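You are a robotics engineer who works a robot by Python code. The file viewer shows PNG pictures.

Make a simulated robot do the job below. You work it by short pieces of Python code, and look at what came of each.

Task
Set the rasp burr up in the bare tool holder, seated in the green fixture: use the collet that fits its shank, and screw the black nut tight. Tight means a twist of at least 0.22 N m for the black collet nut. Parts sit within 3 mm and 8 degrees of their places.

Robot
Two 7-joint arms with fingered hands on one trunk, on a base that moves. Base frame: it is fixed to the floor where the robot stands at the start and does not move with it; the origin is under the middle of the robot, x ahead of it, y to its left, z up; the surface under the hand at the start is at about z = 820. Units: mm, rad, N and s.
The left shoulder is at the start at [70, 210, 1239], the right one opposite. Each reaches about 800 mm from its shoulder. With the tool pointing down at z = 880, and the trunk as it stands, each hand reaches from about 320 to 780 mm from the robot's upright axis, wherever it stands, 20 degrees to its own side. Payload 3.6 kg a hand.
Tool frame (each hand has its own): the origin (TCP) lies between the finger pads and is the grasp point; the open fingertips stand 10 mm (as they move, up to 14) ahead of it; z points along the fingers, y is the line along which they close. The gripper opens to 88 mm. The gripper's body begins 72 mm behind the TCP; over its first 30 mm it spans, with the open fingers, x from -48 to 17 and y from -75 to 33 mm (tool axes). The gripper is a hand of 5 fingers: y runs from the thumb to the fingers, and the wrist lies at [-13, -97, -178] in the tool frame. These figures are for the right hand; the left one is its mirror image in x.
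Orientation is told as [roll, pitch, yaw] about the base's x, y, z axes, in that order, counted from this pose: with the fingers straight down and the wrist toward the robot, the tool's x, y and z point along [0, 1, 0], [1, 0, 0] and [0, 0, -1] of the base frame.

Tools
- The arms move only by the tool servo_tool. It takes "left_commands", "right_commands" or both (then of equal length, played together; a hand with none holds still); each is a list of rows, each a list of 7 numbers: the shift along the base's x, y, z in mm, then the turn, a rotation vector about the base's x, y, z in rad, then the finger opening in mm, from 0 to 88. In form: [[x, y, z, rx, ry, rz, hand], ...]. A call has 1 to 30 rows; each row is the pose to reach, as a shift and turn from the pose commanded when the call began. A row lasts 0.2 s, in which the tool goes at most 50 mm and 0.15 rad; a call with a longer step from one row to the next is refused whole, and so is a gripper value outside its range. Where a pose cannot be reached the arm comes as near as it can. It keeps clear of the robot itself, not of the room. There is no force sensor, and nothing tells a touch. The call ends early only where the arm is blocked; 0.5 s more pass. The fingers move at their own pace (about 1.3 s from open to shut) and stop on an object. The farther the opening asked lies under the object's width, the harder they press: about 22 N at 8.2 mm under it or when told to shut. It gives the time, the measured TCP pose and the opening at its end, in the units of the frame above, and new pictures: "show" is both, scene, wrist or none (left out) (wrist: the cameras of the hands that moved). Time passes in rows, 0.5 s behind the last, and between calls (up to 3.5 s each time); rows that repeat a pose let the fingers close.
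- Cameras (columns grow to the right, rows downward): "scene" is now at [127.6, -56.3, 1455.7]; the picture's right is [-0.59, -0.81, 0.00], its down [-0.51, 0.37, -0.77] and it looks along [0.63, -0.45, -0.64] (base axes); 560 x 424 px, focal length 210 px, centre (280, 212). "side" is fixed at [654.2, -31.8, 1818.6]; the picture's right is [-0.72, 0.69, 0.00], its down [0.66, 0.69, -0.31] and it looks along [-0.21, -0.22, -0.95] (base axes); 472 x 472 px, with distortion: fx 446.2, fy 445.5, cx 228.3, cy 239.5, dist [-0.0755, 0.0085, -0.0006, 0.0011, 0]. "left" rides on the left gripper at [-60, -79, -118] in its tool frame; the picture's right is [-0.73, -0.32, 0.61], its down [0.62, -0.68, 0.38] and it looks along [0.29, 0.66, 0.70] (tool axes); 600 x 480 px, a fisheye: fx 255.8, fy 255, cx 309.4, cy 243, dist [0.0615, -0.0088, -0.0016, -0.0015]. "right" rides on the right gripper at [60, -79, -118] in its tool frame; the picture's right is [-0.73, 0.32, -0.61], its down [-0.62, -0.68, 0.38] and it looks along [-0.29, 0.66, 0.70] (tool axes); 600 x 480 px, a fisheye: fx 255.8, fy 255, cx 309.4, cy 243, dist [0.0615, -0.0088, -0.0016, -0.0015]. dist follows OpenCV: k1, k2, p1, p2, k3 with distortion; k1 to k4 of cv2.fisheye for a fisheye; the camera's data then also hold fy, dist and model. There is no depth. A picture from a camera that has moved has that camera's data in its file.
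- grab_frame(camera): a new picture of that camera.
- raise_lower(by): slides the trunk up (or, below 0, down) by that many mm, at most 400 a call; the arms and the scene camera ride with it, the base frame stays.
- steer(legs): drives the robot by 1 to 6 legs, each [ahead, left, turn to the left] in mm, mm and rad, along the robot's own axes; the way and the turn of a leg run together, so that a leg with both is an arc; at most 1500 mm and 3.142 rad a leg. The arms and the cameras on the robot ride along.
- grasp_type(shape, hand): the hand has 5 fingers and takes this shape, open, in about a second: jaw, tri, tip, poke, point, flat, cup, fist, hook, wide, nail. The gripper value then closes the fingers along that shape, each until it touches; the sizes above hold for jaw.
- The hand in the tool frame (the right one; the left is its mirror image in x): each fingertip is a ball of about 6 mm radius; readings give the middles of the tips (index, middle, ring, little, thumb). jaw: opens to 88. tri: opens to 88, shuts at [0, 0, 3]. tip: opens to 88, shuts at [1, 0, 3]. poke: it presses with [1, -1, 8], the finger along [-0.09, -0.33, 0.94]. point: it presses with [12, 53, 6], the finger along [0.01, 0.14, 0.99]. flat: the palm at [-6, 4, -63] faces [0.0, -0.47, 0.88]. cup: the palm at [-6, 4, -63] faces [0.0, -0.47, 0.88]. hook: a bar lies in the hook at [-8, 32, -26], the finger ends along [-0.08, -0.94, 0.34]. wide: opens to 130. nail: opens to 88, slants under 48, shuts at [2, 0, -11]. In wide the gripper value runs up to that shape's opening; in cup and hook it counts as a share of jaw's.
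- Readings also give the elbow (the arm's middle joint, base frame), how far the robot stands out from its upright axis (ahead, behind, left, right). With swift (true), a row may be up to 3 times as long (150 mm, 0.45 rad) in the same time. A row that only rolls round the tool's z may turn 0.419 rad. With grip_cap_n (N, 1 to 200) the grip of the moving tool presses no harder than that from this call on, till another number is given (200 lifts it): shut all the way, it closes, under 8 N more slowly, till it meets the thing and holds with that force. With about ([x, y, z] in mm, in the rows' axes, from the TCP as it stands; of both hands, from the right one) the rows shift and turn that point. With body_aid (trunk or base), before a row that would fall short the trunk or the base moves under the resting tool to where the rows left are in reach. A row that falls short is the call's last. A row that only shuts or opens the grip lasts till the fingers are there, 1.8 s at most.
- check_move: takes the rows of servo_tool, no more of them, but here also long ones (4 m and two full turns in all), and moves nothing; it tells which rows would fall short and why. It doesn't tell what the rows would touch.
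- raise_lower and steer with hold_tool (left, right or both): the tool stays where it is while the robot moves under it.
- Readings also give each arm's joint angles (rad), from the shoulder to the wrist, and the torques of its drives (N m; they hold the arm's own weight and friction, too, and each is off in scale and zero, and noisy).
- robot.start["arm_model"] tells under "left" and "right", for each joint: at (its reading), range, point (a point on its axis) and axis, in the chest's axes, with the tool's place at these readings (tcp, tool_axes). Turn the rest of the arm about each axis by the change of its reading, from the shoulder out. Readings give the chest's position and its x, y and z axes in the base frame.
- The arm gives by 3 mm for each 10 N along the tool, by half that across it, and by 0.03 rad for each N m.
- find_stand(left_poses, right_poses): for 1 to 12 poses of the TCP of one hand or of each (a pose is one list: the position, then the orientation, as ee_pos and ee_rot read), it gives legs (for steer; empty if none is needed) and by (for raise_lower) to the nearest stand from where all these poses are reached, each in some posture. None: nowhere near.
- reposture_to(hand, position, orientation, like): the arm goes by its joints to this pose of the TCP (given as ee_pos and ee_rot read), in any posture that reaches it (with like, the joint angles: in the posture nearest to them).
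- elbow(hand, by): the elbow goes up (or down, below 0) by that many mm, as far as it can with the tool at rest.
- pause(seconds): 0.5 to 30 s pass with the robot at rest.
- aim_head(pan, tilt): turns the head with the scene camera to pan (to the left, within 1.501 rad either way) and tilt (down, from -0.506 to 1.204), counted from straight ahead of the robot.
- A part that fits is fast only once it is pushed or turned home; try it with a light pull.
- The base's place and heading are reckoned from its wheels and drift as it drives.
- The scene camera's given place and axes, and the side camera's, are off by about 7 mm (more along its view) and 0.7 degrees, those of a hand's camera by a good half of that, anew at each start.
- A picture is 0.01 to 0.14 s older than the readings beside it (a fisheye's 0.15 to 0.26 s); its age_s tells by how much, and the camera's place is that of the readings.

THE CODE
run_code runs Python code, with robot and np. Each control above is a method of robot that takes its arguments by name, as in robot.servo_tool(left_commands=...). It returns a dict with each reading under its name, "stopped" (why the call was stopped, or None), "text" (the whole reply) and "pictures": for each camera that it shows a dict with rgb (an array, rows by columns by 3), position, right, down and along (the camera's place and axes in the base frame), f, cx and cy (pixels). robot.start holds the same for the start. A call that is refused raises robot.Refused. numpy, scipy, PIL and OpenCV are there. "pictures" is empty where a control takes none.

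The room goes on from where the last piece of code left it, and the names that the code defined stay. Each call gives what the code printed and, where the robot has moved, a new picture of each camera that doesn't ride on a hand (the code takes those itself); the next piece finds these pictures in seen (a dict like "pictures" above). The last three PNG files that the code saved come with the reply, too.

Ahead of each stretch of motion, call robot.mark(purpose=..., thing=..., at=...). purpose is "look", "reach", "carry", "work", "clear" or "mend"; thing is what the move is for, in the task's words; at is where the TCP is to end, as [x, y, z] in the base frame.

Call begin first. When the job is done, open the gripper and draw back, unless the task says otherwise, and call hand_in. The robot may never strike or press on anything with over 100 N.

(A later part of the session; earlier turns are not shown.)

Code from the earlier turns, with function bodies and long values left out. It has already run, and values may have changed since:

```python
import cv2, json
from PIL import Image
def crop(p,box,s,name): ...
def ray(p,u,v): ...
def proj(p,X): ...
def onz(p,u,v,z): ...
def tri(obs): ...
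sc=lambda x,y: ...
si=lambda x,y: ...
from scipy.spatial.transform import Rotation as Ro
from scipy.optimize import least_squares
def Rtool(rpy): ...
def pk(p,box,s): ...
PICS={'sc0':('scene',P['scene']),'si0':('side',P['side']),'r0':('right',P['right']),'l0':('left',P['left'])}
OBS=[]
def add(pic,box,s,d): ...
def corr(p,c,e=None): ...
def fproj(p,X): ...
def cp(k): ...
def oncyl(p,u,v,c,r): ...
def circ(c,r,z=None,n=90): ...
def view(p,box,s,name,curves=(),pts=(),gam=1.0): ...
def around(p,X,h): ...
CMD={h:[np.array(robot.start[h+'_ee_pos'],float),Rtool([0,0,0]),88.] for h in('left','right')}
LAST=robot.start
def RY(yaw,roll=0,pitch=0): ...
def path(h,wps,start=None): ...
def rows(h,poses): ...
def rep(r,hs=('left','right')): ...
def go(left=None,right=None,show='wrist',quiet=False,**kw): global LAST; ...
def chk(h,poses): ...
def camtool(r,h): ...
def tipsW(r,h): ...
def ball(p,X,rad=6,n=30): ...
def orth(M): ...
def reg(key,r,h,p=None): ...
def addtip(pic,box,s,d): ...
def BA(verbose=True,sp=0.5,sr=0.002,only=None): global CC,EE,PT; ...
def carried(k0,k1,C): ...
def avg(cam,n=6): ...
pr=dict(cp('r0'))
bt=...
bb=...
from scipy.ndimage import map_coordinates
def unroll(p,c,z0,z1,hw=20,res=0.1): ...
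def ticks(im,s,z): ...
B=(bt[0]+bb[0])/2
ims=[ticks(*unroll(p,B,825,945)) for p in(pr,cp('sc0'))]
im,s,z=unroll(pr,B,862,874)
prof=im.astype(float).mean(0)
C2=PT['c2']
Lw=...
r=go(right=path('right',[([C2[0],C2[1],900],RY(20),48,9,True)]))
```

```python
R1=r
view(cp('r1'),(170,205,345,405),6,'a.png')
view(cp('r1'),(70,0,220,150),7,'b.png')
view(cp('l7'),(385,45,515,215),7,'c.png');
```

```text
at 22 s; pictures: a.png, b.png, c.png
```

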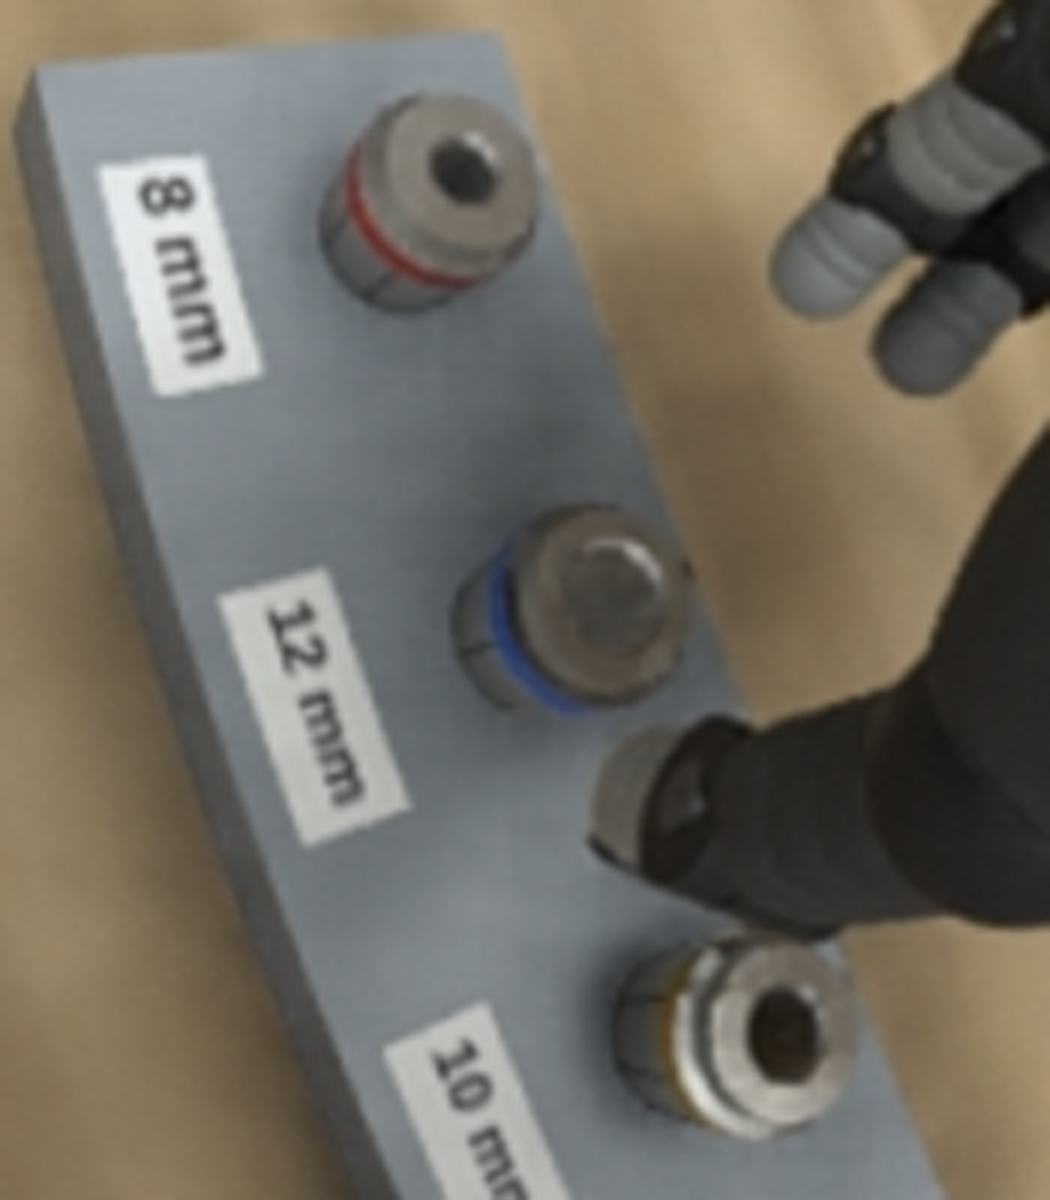

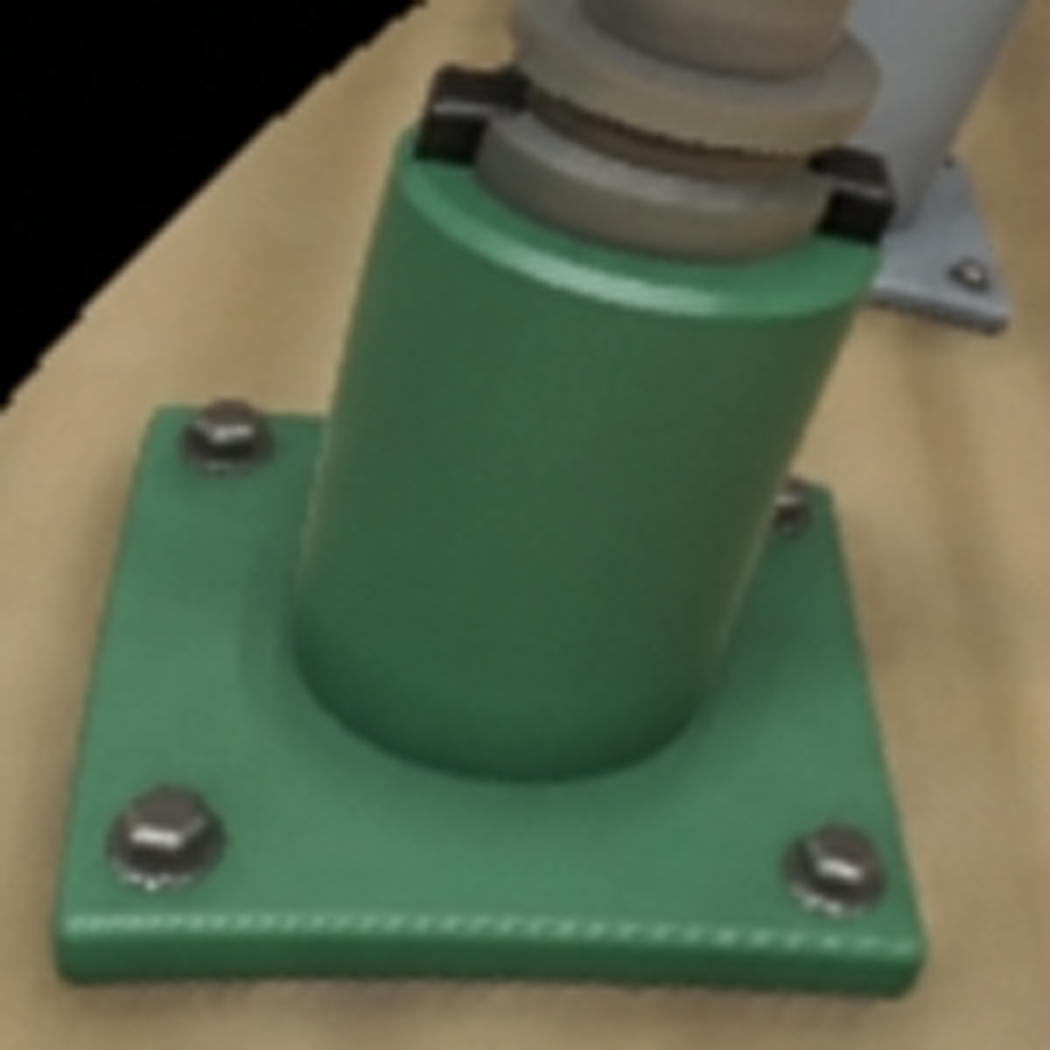

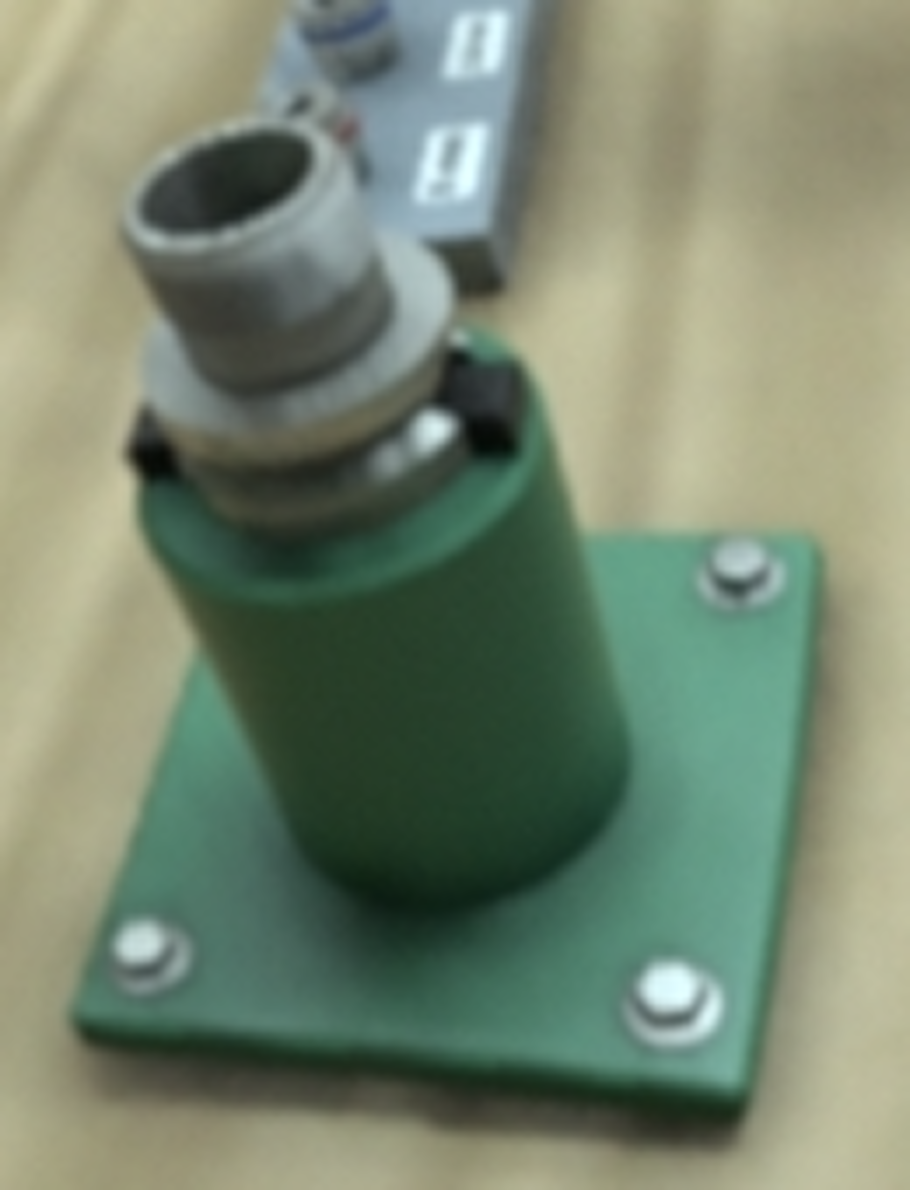

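```python
OBS[:]=[o for o in OBS if not(o[0]=='r0' and o[1]=='seat')]
add('r1',(170,205),6,dict(c1=(465,167),c2=(614,595),c3=(787,1034),L1=(180,274),L2=(314,704)))
add('r1',(70,0),7,dict(fb1=(230,416),fb2=(172,812),fb3=(838,845),sb3=(970,268)))
add('l7',(385,45),7,dict(fb1=(668,988),fb2=(737,560),fb4=(141,942),seat=(224,180),L1=(452,164),L2=(475,44)))
addtip('r1',(170,205),6,{0:(821,268),1:(921,346)})
BA()
C2=PT['c2']
bb=tri([(cp('r1'),652/2-.25,890/2-.25),(cp('si0'),*pk(None,(80,130),4)(173,178)),(pr,*pk(None,(190,215),8)(775,830))]);print(bb)
bt=tri([(cp('r1'),800/2-.25,920/2-.25),(cp('si0'),*pk(None,(80,130),4)(148,124)),(pr,*pk(None,(190,215),8)(962,770))]);print(bt)
B=bb[0]
im,s,z=unroll(cp('r1'),B,862,874);prof=im.astype(float).mean(0)
print([(float(round(a,1)),int(b)) for a,b in zip(s[100:301:5],prof[100:301:5,2])])
Image.fromarray(np.hstack([ticks(*unroll(cp('r1'),B,825,945)),ticks(*unroll(cp('r1'),C2,805,925)),ticks(*unroll(cp('r1'),PT['c1'],805,925))])).save('a.png')
```

```text
scene [ 4.5  0.4 -0.1] [-2.3  8.9  0.8] sd [3.  3.  1.9]
side [ 0.1 -2.6  2.4] [ 7.4  8.4 -5.6] sd [2.9 3.2 2.1]
left [ 1.7 -0.2  0.6] [-2.3 -1.3 -0. ] sd [0.5 0.5 0.8]
right [0.2 0.7 6.2] [-3.4  2.7  0.8] sd [0.5 0.6 1. ]
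L1 [ 521.6 -385.4  836. ] [0.8 0.6 1.1]
L2 [ 503.3 -437.2  836.3] [0.9 0.7 1.3]
L3 [ 484.7 -488.7  837.6] [1.1 1.1 2.2]
c1 [ 550.2 -395.3  859.2] [1.  0.5 1.3]
c2 [ 531.9 -447.   859. ] [1.1 0.7 1.6]
c3 [ 513.4 -499.1  859.3] [1.1 1.  1.8]
fb1 [ 527.8 -147.9  835.2] [0.6 0.4 1. ]
fb2 [ 497.6 -234.3  835.3] [0.6 0.5 0.9]
fb3 [ 583.2 -264.8  835.7] [0.7 0.5 1. ]
fb4 [ 614.5 -178.9  834.8] [0.7 0.5 1.2]
ftop [ 556.4 -206.9  906.6] [0.7 0.5 1.2]
htop [689.7 -40.7 948.1] [0.8 0.6 1.2]
kf [ 578.9 -214.5  913.6] [0.8 0.5 1.2]
kn [ 533.4 -198.4  913.6] [0.7 0.5 1.1]
nut [ 468.2 -610.9  857.2] [1.4 2.1 3.1]
sb1 [645.6 -62.3 829.3] [0.7 0.5 1.4]
sb2 [668.4   2.1 829.2] [0.8 0.7 1.5]
sb3 [709.9 -85.  828.3] [0.8 0.5 1.2]
seat [ 555.6 -207.2  952.1] [0.7 0.5 0.9]
sc0 rms 0.29 e [-0. -0. -0.] [-0.2  0.4 -0.5] []
si0 rms 0.16 e [-0. -0.  0.] [0.1 0.9 0.2] []
r0 rms 0.2 e [-0.3 -0.1  0.7] [ 1.5 -0.6 -0.6] []
l0 rms 0.26 e [-0.2  0.3 -0.2] [ 1.2 -0.1  0.6] []
l1 rms 0.12 e [ 0.3 -0.5 -0.1] [-1.  -0.4 -1.2] []
l2 rms 0.06 e [0.  0.2 0.1] [ 0.7 -0.1  0.1] []
l3 rms 0.24 e [-0.2 -0.1 -0.1] [-0.8  1.7 -0.2] []
l4 rms 0.26 e [ 1.4  0.4 -0.1] [ 2.  -1.8  1.5] []
l5 rms 0.19 e [-0.2 -0.2  0.5] [-0.2 -1.2  0.4] []
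l6 rms 0.09 e [-0.1 -0.1  0.1] [-0.7  0.   0.2] []
l7 rms 0.16 e [-0.3 -0.1  0. ] [-1.6  1.1 -0.6] []
r1 rms 0.26 e [ 0.2  0.3 -1.2] [-1.8  0.2 -0.2] [('sb3', [0.8, 0.1])]
tips r0 [[-0.2, 0.4], [0.1, 0.2], [0.1, 0.4], [1.2, 0.4]]
tips l0 [[-0.3, 0.3], [1.1, -1.3], [0.9, 1.1], [-0.3, -0.1]]
tips l1 [[-1.3, 0.3], [0.5, -0.5]]
tips r1 [[-0.1, -0.7], [0.1, -0.3]]
(array([ 492.9, -554.9,  853.4]), [0.9, 1.0, 0.5])
(array([ 493. , -554.5,  919.5]), [0.2, 0.1, 0.3])
[(-10.0, 119), (-9.5, 123), (-9.0, 126), (-8.5, 129), (-8.0, 132), (-7.5, 135), (-7.0, 136), (-6.5, 128), (-6.0, 109), (-5.5, 90), (-5.0, 84), (-4.5, 85), (-4.0, 86), (-3.5, 87), (-3.0, 89), (-2.5, 90), (-2.0, 90), (-1.5, 91), (-1.0, 92), (-0.5, 93), (0.0, 93), (0.5, 94), (1.0, 94), (1.5, 95), (2.0, 97), (2.5, 99), (3.0, 101), (3.5, 103), (4.0, 105), (4.5, 108), (5.0, 114), (5.5, 127), (6.0, 144), (6.5, 153), (7.0, 155), (7.5, 154), (8.0, 153), (8.5, 153), (9.0, 153), (9.5, 152), (10.0, 152)]
at 22 s; pictures: a.png
```

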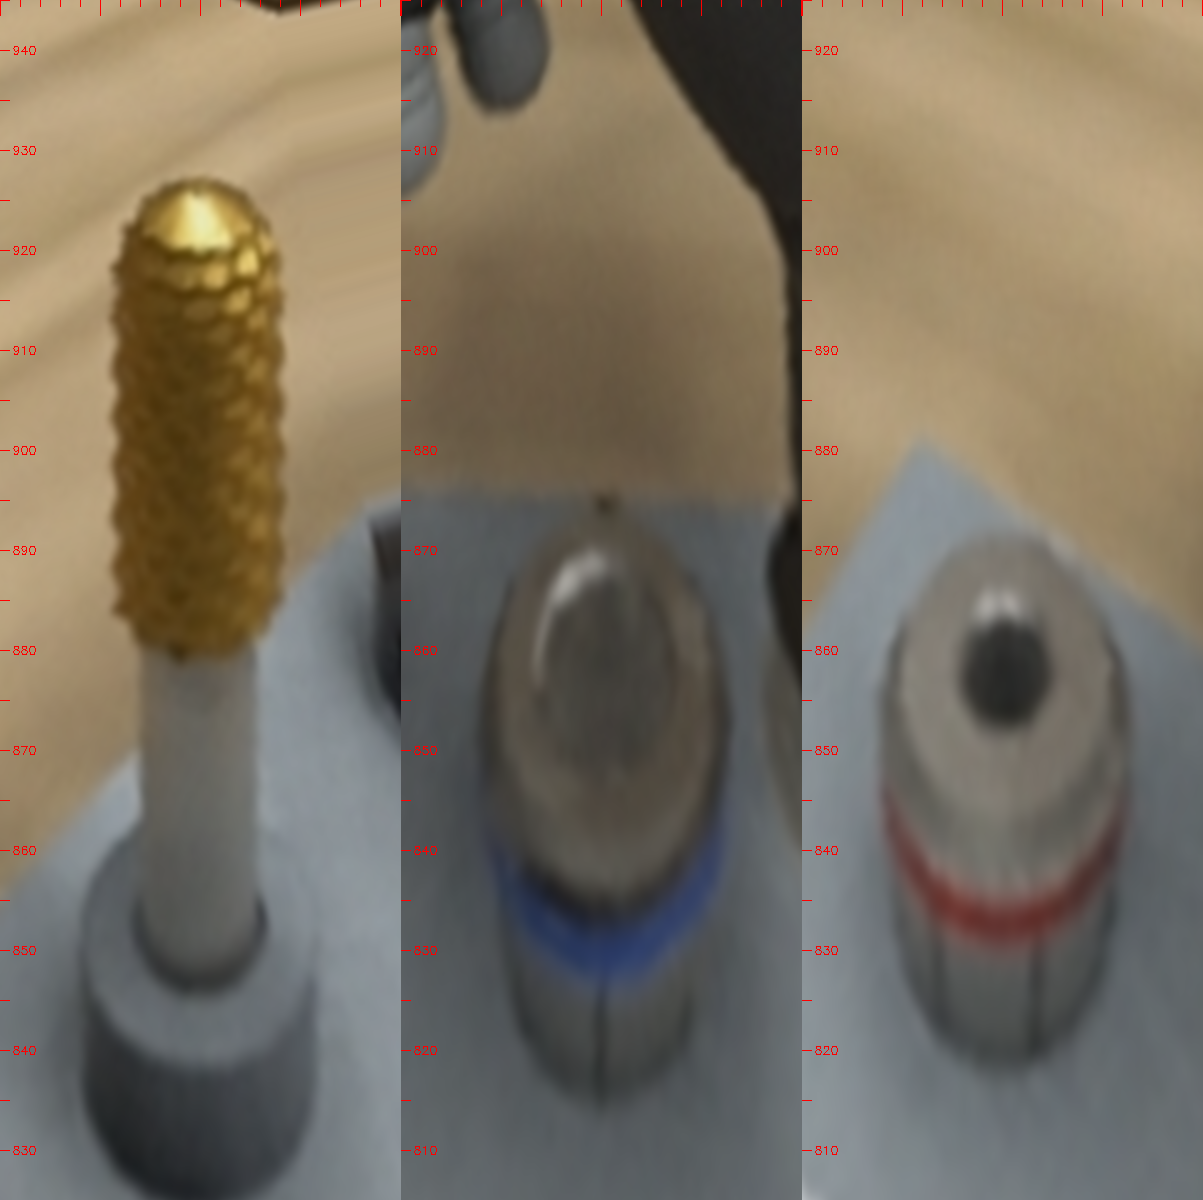

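```python
r=go(right=path('right',[([C2[0]+2.4,C2[1]-0.5,856.5],None,38,4,True),(None,None,0,1),(None,None,0,1)]),grip_cap_n=10)
reg('r2',r,'right')
view(cp('r2'),(215,230,375,380),7,'a.png',[circ(C2,10.3,n=30),circ(C2,12.5,856,n=30)],gam=.8);
```

```text
right [532.8, -447.4, 858.1] [ 0.2 -0.2 19.9] w 17.7 err [-1.5  0.1  1.6] [ 4. -2. -2.] 
  q [0.452, 1.093, -0.616, 1.319, 1.45, -0.757, -0.449] 
  tq [8.88, 9.9, 5.44, 2.44, 0.18, 0.36, -0.06] 
  tips [[8.2, 14.1, 4.2], [-7.0, 15.1, 2.8], [-20.1, -6.2, -50.7], [-29.8, -7.2, -54.9], [-0.4, -15.9, 1.9]]
stopped None chest [4.4, -2.5, 1237.7] base [1.3, 1.4, -0.002] t 25.1
at 25 s; pictures: scene, side, a.png
```

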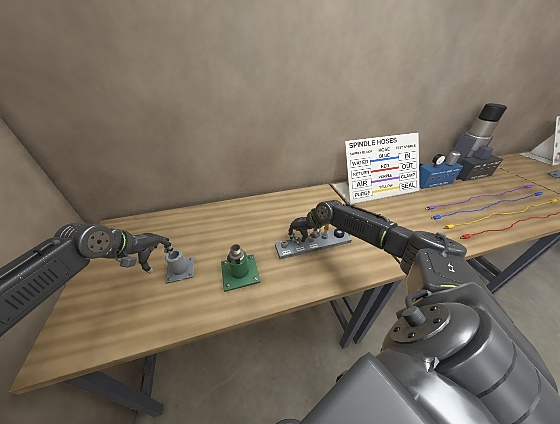

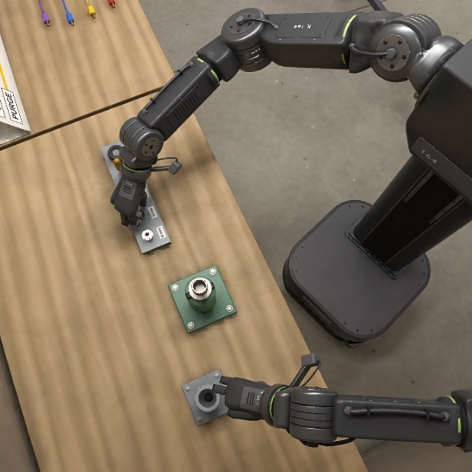

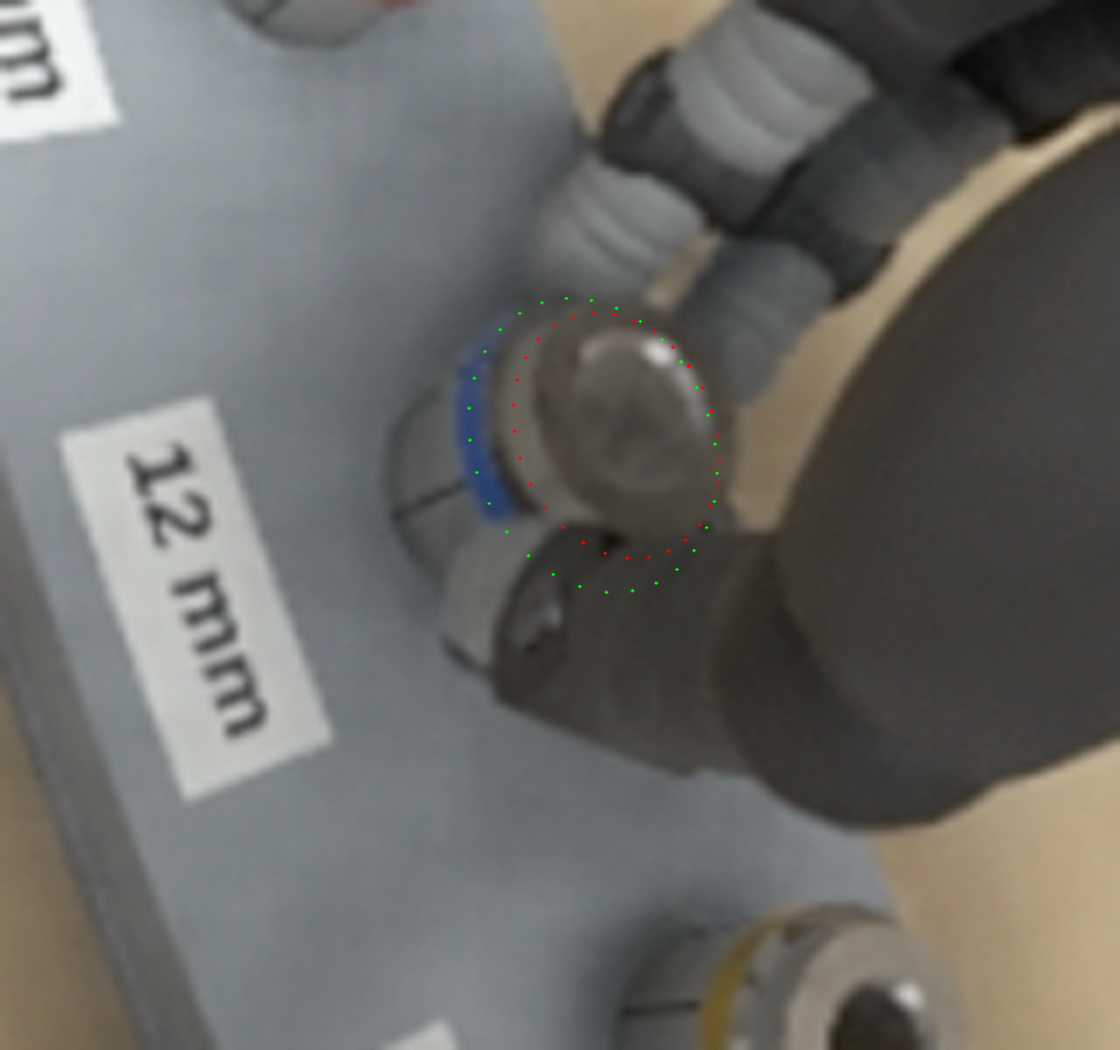

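```python
S=PT['seat']
robot.mark(purpose='carry',thing='12 mm collet',at=[S[0],S[1],960])
c=CMD['right'][0]
r=go(right=path('right',[(c+[0,0,6],None,0,1),(c+[0,0,30],None,0,2),(c+[2,15,75],None,0,2),([546,-350,985],None,0,3),([554,-260,1002],None,0,3),([S[0]+2,S[1],1000],None,0,3,True)]))
reg('r3',r,'right')
reg('l8',r,'left',avg('left',4))
view(cp('r3'),(150,220,370,420),5,'a.png',[circ(S,15,n=30),circ(S,12,n=30)],gam=.8)
view(cp('l8'),(360,0,480,130),8,'b.png',[circ(S,15,n=30),circ(S,12,n=30)]);
```

```text
right [555.9, -206.2, 1000.4] [ 0.2 -0.2 19.9] w 17.7 err [-1.7  1.   0.4] [ 4. -2. -2.] 
  q [0.862, 0.871, -0.829, 1.869, 0.92, -1.244, 0.443] 
  tq [10.91, 3.6, 5.97, 2.52, -0.19, 0.53, -0.07] 
  tips [[8.4, 14.0, 3.9], [-7.2, 14.0, 3.3], [-20.5, -4.5, -54.7], [-31.3, -5.3, -58.9], [1.2, -15.9, 2.6]]
stopped None chest [3.9, -0.1, 1238.1] base [1.3, 1.4, -0.002] t 28.6
at 29 s; pictures: scene, side, a.png, b.png
```

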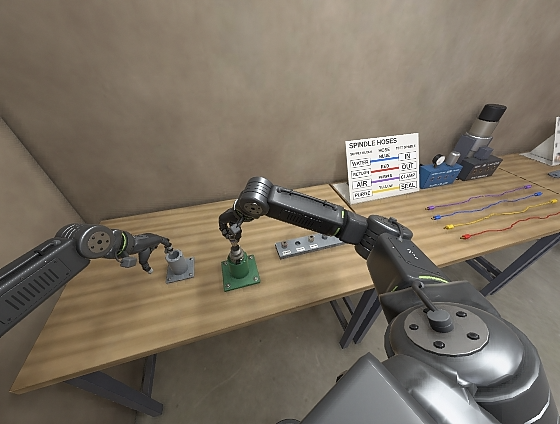

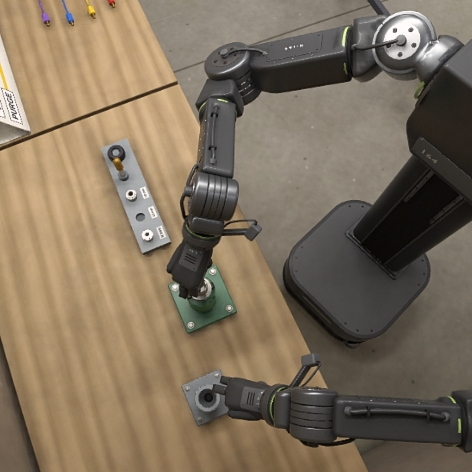

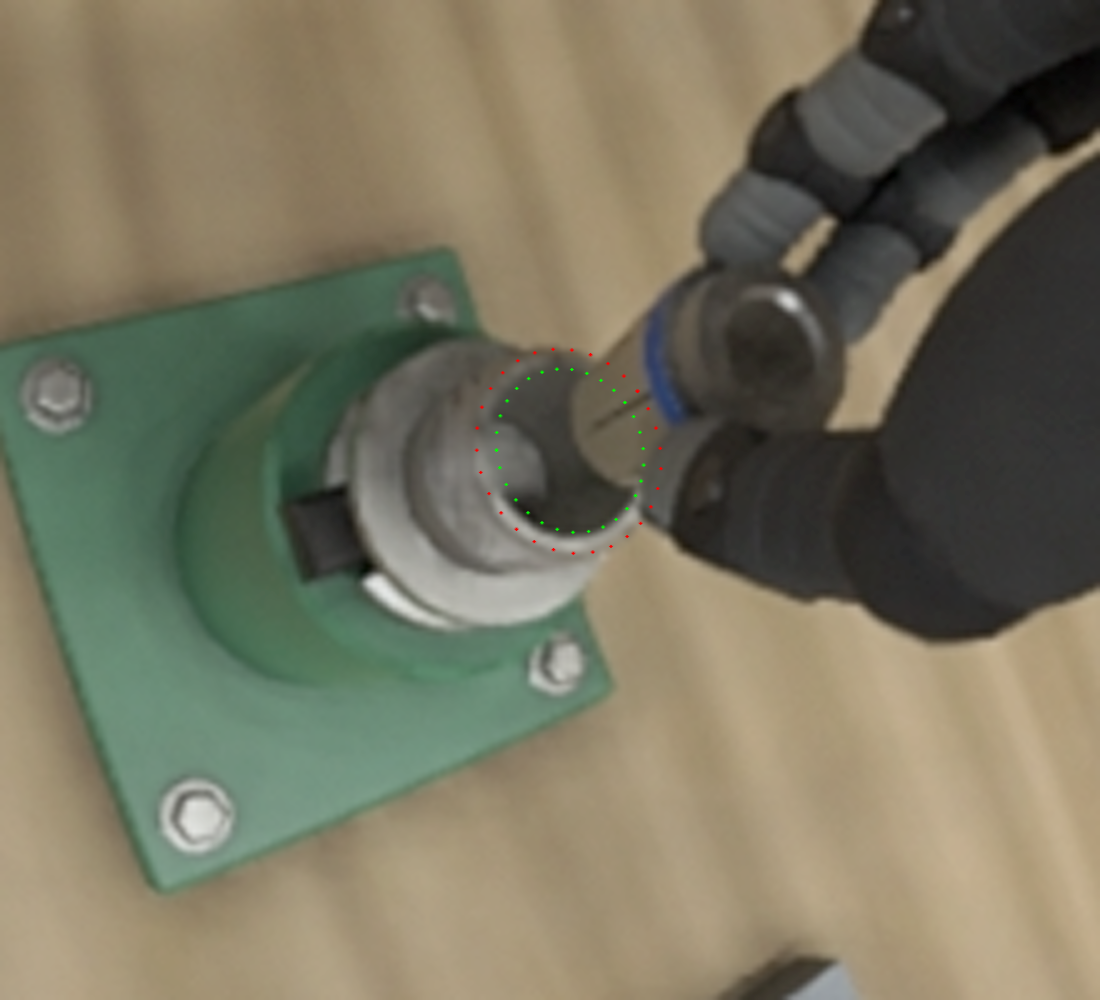

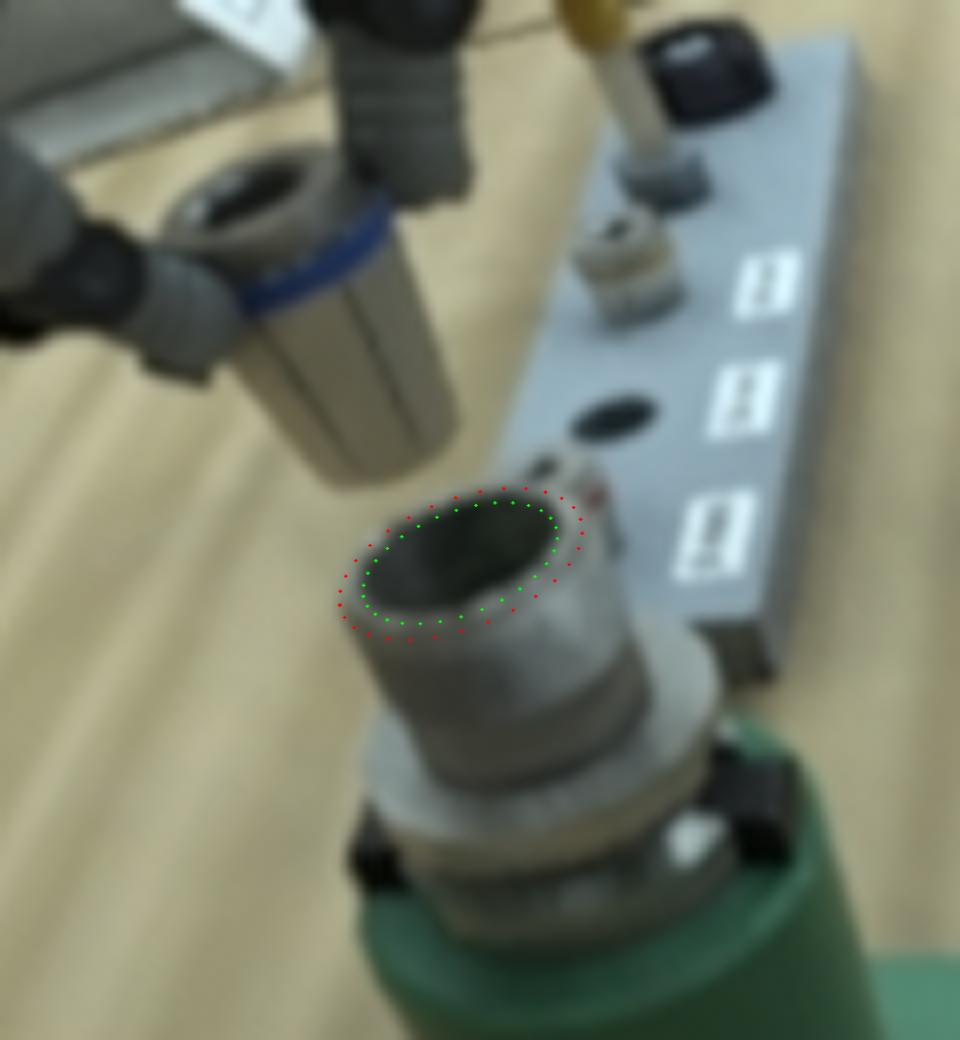

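```python
def gray(p): return cv2.cvtColor(p['rgb'],cv2.COLOR_RGB2GRAY).astype(np.float32)
def track(k0,k1,names,h=9):
    a,b=gray(PICS[k0][1]),gray(PICS[k1][1])
    for o in [o for o in OBS if o[0]==k0 and o[1] in names]:
        t=cv2.getRectSubPix(a,(2*h+1,2*h+1),(o[2],o[3]))
        g0=fproj(cp(k1),PT[o[1]])[0]
        W=np.array([[1,0,g0[0]-h],[0,1,g0[1]-h]],np.float32)
        try:
            cc,W=cv2.findTransformECC(t,b,W,cv2.MOTION_TRANSLATION,(3,100,1e-5),None,1)
            if cc>0.9: OBS.append((k1,o[1],float(W[0,2]+h),float(W[1,2]+h)))
            else: print('low',o[1],cc)
        except Exception as e: print('fail',o[1])
def fixpic(k,sp=0.7,sr=0.003):
    ob=[o for o in OBS if o[0]==k and o[1] in PT]; X=np.array([PT[o[1]] for o in ob]); uv=np.array([o[2:4] for o in ob]); se=np.array([sp]*3+[sr]*3)
    f=lambda x:np.r_[x,((fproj(corr(PICS[k][1],CC[PICS[k][0]],x*se),X)-uv)/.25).ravel()]
    s=least_squares(f,np.zeros(6),loss='soft_l1',f_scale=2); EE[k]=s.x*se
    print(k,'e',EE[k][:3].round(1),(EE[k][3:]*1e3).round(1),'res',{o[1]:d.round(1).tolist() for o,d in zip(ob,fproj(cp(k),X)-uv)})
track('l7','l8',['fb1','fb2','fb4','L1','L2','seat'])
add('r3',(150,220),5,dict(fb1=(57,391),fb2=(203,816),fb3=(565,660),fb4=(430,298),kn=(322,535),seat=(569,451)))
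BA(only=['seat','ftop','c2'])
S=PT['seat']
def two(ks,c,z0,z1,hw=25,name='a.png',res=0.1,gam=0.75):
    ims=[]
    for k in ks:
        im,s,z=unroll(cp(k),c,z0,z1,hw,res); im=(255*(im/255.)**gam).astype(np.uint8); im=ticks(im,s,z); im[::6,len(s)//2]=(255,0,0); ims.append(im)
        d=np.array(c[:2])-cp(k)['position'][:2];n=np.linalg.norm(d);d/=n;print(k,'picture right =',np.array([d[1],-d[0]]).round(2),'dist',round(n),'camz',cp(k)['position'][2].round(0))
    Image.fromarray(np.hstack(ims)).save(name)
two(['r3','l8'],S,915,1025)
```

```text
scene [5.2 0.6 0.3] [-2.2  7.7  0.7] sd [3.  3.  1.9]
side [ 0.1 -3.1  2.8] [ 6.9  8.4 -6.7] sd [2.9 3.2 2.1]
left [ 1.9 -0.4  0.5] [-3.5 -2.1  0.2] sd [0.5 0.4 0.8]
right [0.4 0.8 6.8] [-3.4  1.6  1.6] sd [0.5 0.5 0.9]
c2 [ 532.1 -446.8  859. ] [1.1 0.7 1.6]
ftop [ 556.3 -206.9  906.6] [0.7 0.5 1.1]
seat [ 555.6 -207.3  952.3] [0.6 0.4 0.8]
sc0 rms 0.31 e [-0.  -0.1 -0. ] [-0.1  0.3 -0.5] []
si0 rms 0.18 e [-0. -0.  0.] [0.1 0.9 0.3] []
r0 rms 0.22 e [-0.5 -0.1  0.7] [ 1.1 -0.7  0.6] []
l0 rms 0.31 e [-0.3  0.2 -0.1] [ 0.8 -0.2  0.8] [('kn', [0.3, 0.9])]
l1 rms 0.12 e [ 0.2 -0.4 -0.1] [-0.9 -0.2 -1.5] []
l2 rms 0.08 e [-0.   0.2  0.1] [0.9 0.1 0.3] []
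l3 rms 0.24 e [-0.3 -0.1 -0.1] [-0.7  1.9 -0.2] []
l4 rms 0.26 e [ 1.   0.4 -0.1] [ 1.5 -2.5  1.9] []
l5 rms 0.17 e [-0.2 -0.2  0.5] [-0.6 -1.1  0.6] []
l6 rms 0.1 e [-0.  -0.2  0.2] [-0.9 -0.1  0.3] []
l7 rms 0.15 e [-0.3 -0.3  0.1] [-2.   1.3 -0.7] []
r1 rms 0.26 e [ 0.1  0.4 -1. ] [-1.5  0.3  0.8] []
r3 rms 0.46 e [ 0.5 -0.   0. ] [ 0.3 -0.1 -2.5] [('kn', [1.2, -0.5])]
l8 rms 0.15 e [ 0.1  0.3 -0.3] [ 1.5 -0.  -0.1] []
tips r0 [[-0.3, 0.3], [0.2, 0.2], [0.2, 0.4], [0.8, 1.0]]
tips l0 [[-0.3, 0.2], [1.1, -1.4], [0.9, 1.0], [-0.4, -0.2]]
tips l1 [[-1.3, 0.3], [0.5, -0.6]]
tips r1 [[-0.3, -0.6], [0.0, -0.3]]
r3 picture right = [-0.31 -0.95] dist 93 camz 1114.0
l8 picture right = [-1.  -0.1] dist 231 camz 1082.0
at 29 s; pictures: a.png
```

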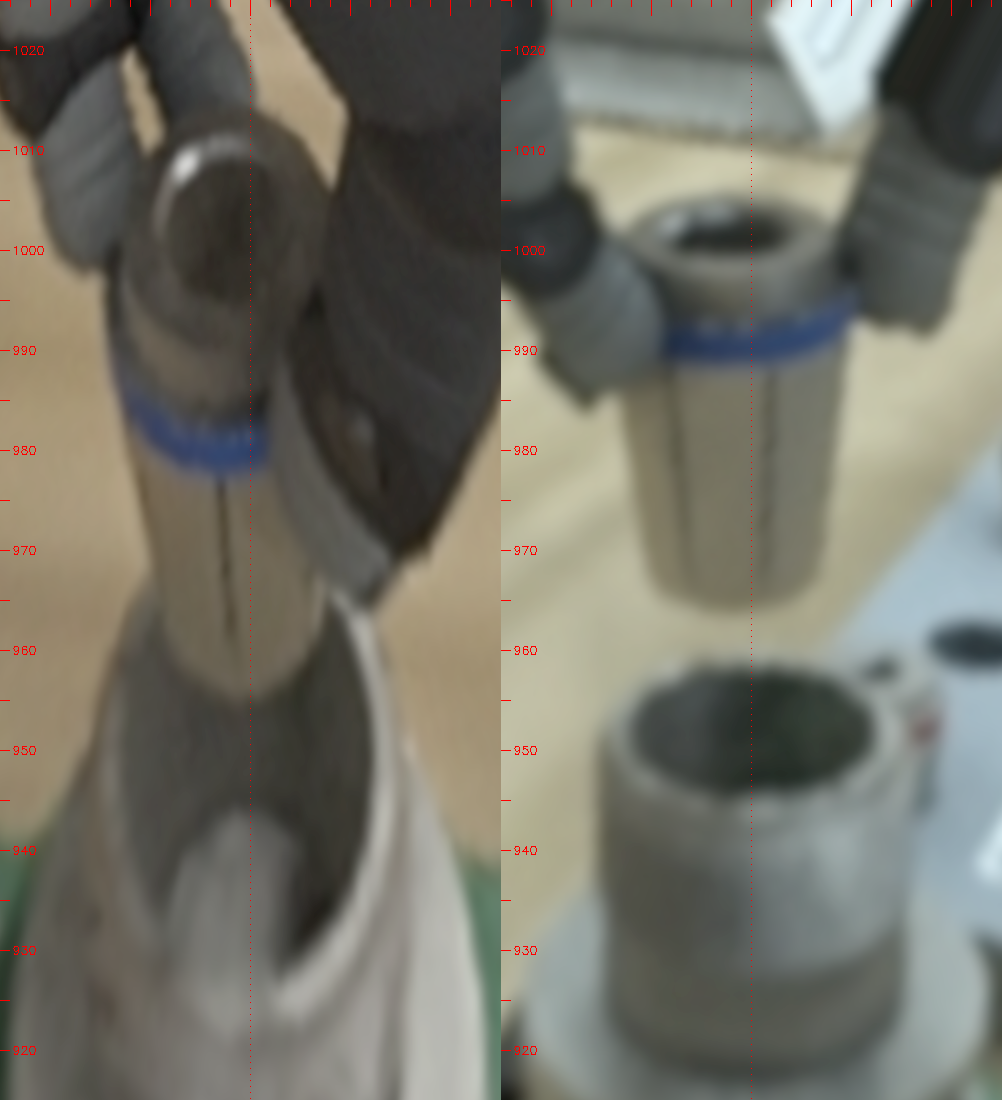

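```python
c=CMD['right'][0].copy()
Rc=Ro.from_rotvec([0.04,0,0]).as_matrix()@CMD['right'][1]
r=go(right=path('right',[(c+[-2,-1.2,-10],Rc,0,2),(c+[-2,-1.2,-36],None,0,4,True)]))
def look(n):
    global kr,kl
    kr,kl='r%s'%n,'l%s'%(str(n)+'b')
    reg(kr,LAST,'right',avg('right',2)); reg(kl,LAST,'left',avg('left',4))
    track('l7',kl,['fb1','fb2','fb4']); fixpic(kl)
look(4)
two([kr,kl],S,915,1005)
```

```text
right [554.0, -208.0, 965.8] [ 2.2 -0.7 19.9] w 17.7 err [-1.6  0.4  1.8] [-0.  2. -1.] 
  q [0.777, 0.881, -0.831, 1.843, 0.901, -1.136, 0.431] 
  tq [10.54, 4.02, 5.74, 2.53, -0.18, 0.47, -0.05] 
  tips [[6.0, 15.0, 4.2], [-8.6, 13.5, 3.1], [-20.5, -4.5, -54.7], [-31.3, -5.3, -58.9], [1.2, -15.9, 2.6]]
stopped None chest [4.1, 0.1, 1238.1] base [1.3, 1.4, -0.002] t 30.3
l4b e [-0.   0.2 -0.5] [2.6 1.  0.5] res {'fb1': [-0.1, 0.0], 'fb2': [-0.1, -0.0], 'fb4': [0.2, 0.0]}
r4 picture right = [-0.24 -0.97] dist 94 camz 1080.0
l4b picture right = [-1.   -0.09] dist 231 camz 1082.0
at 30 s; pictures: scene, side, a.png
```

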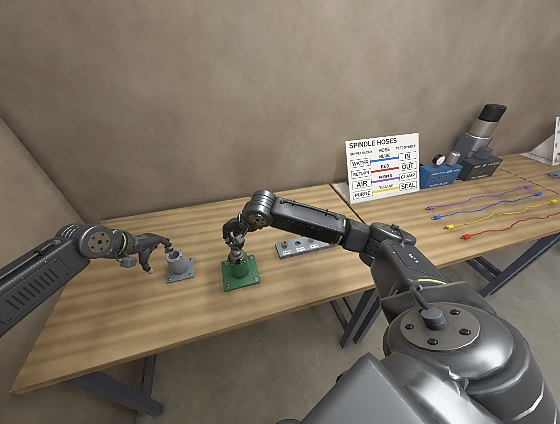

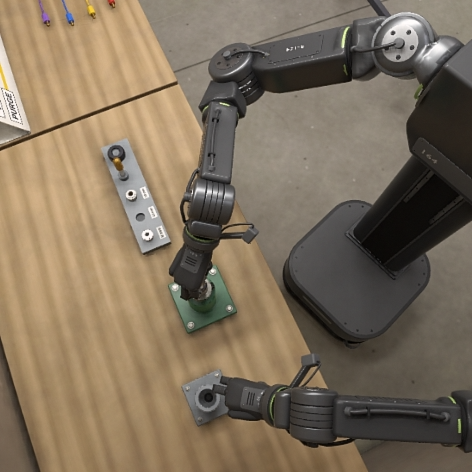

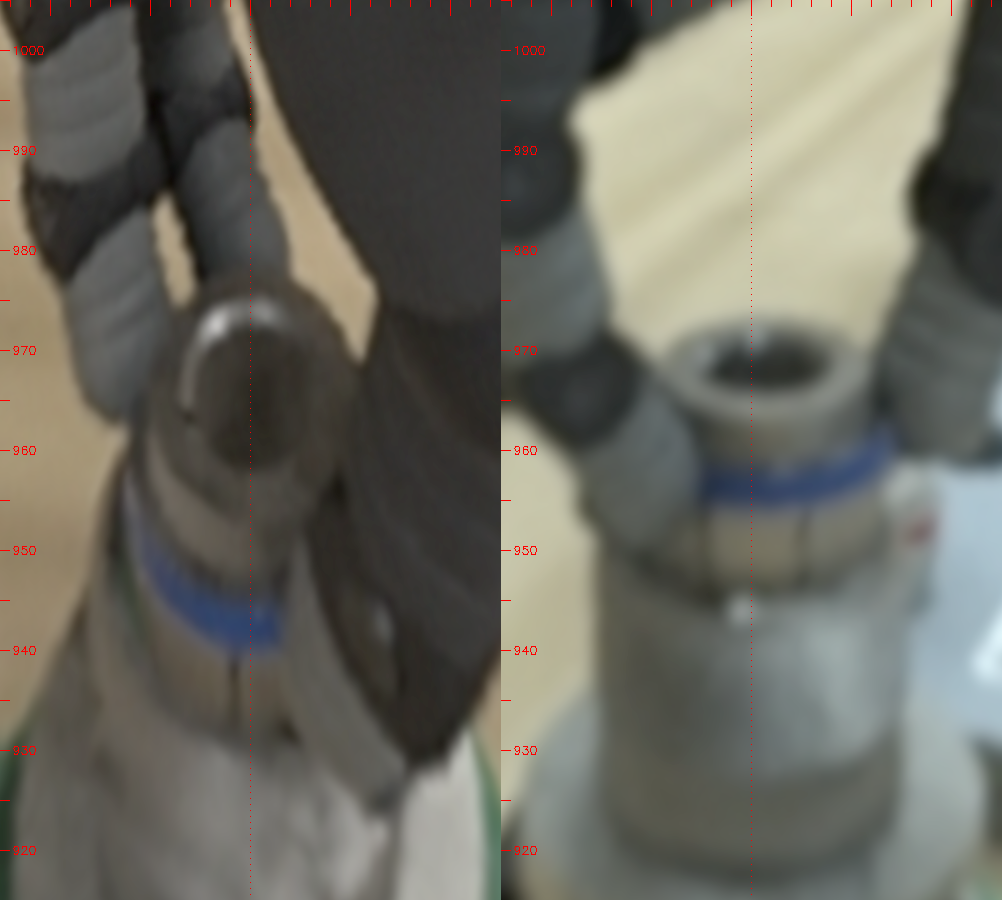

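```python
c=CMD['right'][0].copy()
r=go(right=path('right',[(c+[1,0,-3.5],None,0,2)]),show='none',quiet=True)
robot.mark(purpose='clear',thing='12 mm collet',at=[556,-208,990])
r=go(right=path('right',[(None,None,40,1),(c+[1,0,26],RY(20),44,3)]))
look(5)
two([kr,kl],S,915,1005)
ps=dict(cp('si0'));ps['rgb']=avg('side',6)['rgb']
N=PT['nut']
Image.fromarray(np.hstack([view(ps,around(ps,N,16),18,None,gam=.6),view(ps,around(ps,N,16),18,None,[circ(N,10,n=24),circ(N,21,n=30)],gam=.6)])).save('b.png')
```

```text
right [554.8, -207.9, 990.2] [ 0.   0.2 19.9] w 42.7 err [-1.8  0.5  0.2] [-1.  3. -1.] 
  q [0.836, 0.871, -0.827, 1.866, 0.906, -1.227, 0.436] 
  tq [11.16, 4.02, 5.66, 2.68, -0.14, 0.42, -0.11] 
  tips [[7.3, 28.7, 2.4], [-6.7, 27.7, 3.1], [-20.8, -6.8, -47.1], [-31.4, -6.5, -52.4], [0.2, -27.8, 3.3]]
stopped None chest [4.0, 0.1, 1238.1] base [1.3, 1.4, -0.002] t 33.8
l5b e [-0.1  0.3 -0.5] [2.9 1.  0.5] res {'fb1': [-0.0, 0.1], 'fb2': [-0.1, -0.0], 'fb4': [0.1, 0.0]}
r5 picture right = [-0.3  -0.95] dist 93 camz 1104.0
l5b picture right = [-1.  -0.1] dist 231 camz 1082.0
at 34 s; pictures: scene, side, a.png, b.png
```

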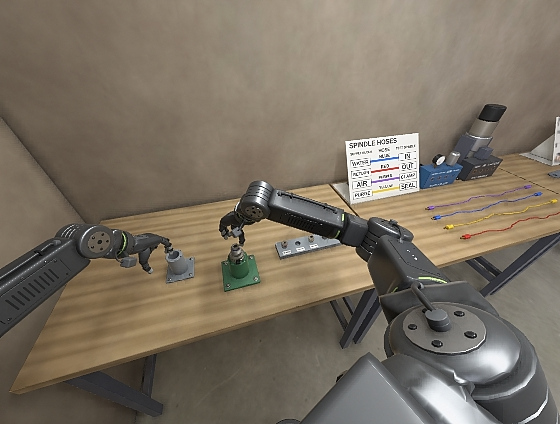

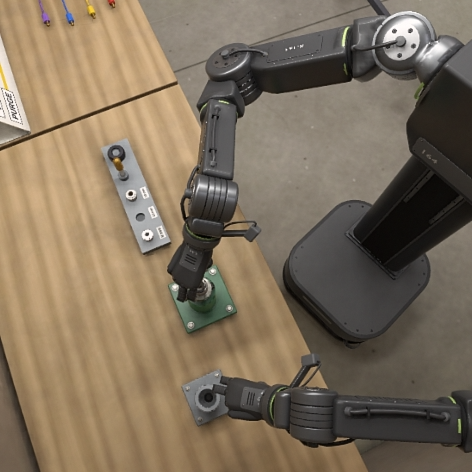

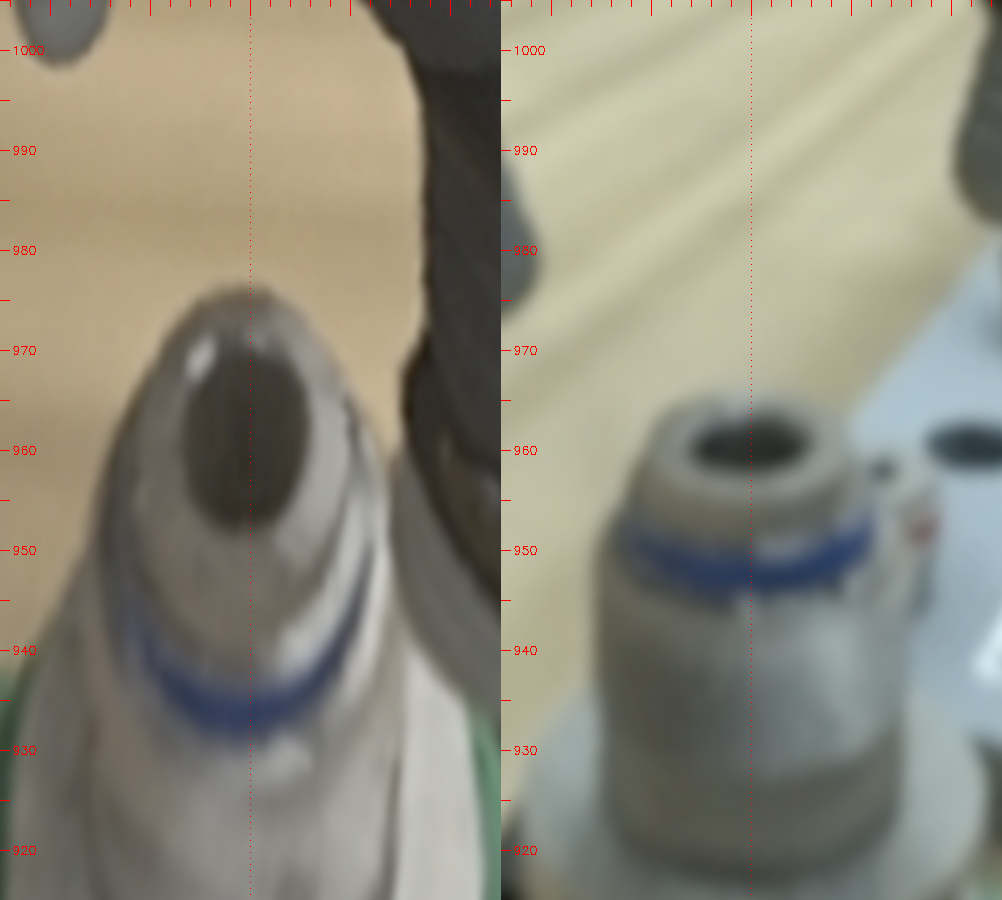

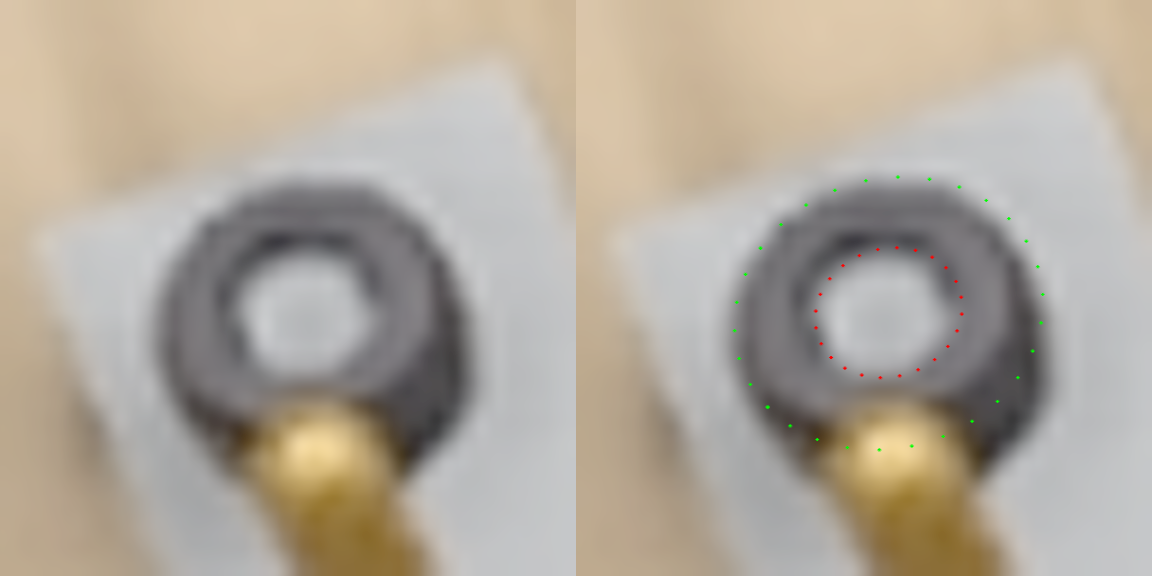

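```python
B=np.array([493.0,-554.7,0])
wp=path('right',[([B[0]+2,B[1],945],RY(20),40,12,True)])
chk('right',path('right',[([B[0]+2,B[1],945],RY(20),40,6),([B[0]+2,B[1],895],RY(20),40,2),([468,-611,900],RY(20),40,2),([468,-611,848],RY(20),40,2)]))
robot.mark(purpose='reach',thing='rasp burr',at=[493,-555,898])
r=go(right=wp)
reg('r6',r,'right',avg('right',2))
view(cp('r6'),(170,150,370,420),4,'a.png',[circ(B,8.5,z,n=20) for z in(918,884,852)]+[circ(N,10.5,n=20),circ(N,21,n=30)],gam=.8);
```

```text
every row is in reach
right fingertips at the last pose, as now bent (base frame): [[490.0, -594.0, 847.0], [495.0, -607.0, 847.0], [468.0, -632.0, 897.0], [470.0, -642.0, 902.0], [440.0, -620.0, 847.0]]
right [493.6, -552.3, 946.6] [ 0.   0.2 19.9] w 39.5 err [-1.4  2.4  1.6] [-1.  3. -1.] 
  q [0.529, 1.368, -0.656, 1.232, 1.869, -0.881, -0.747] 
  tq [7.49, 11.19, 5.95, 0.73, 0.16, 0.22, 0.01] 
  tips [[6.5, 25.4, 2.9], [-6.7, 25.8, 3.4], [-20.8, -6.8, -47.1], [-31.4, -6.5, -52.4], [0.1, -26.6, 3.0]]
stopped None chest [3.1, -2.1, 1236.9] base [1.3, 1.4, -0.002] t 37.5
at 37 s; pictures: scene, side, a.png
```

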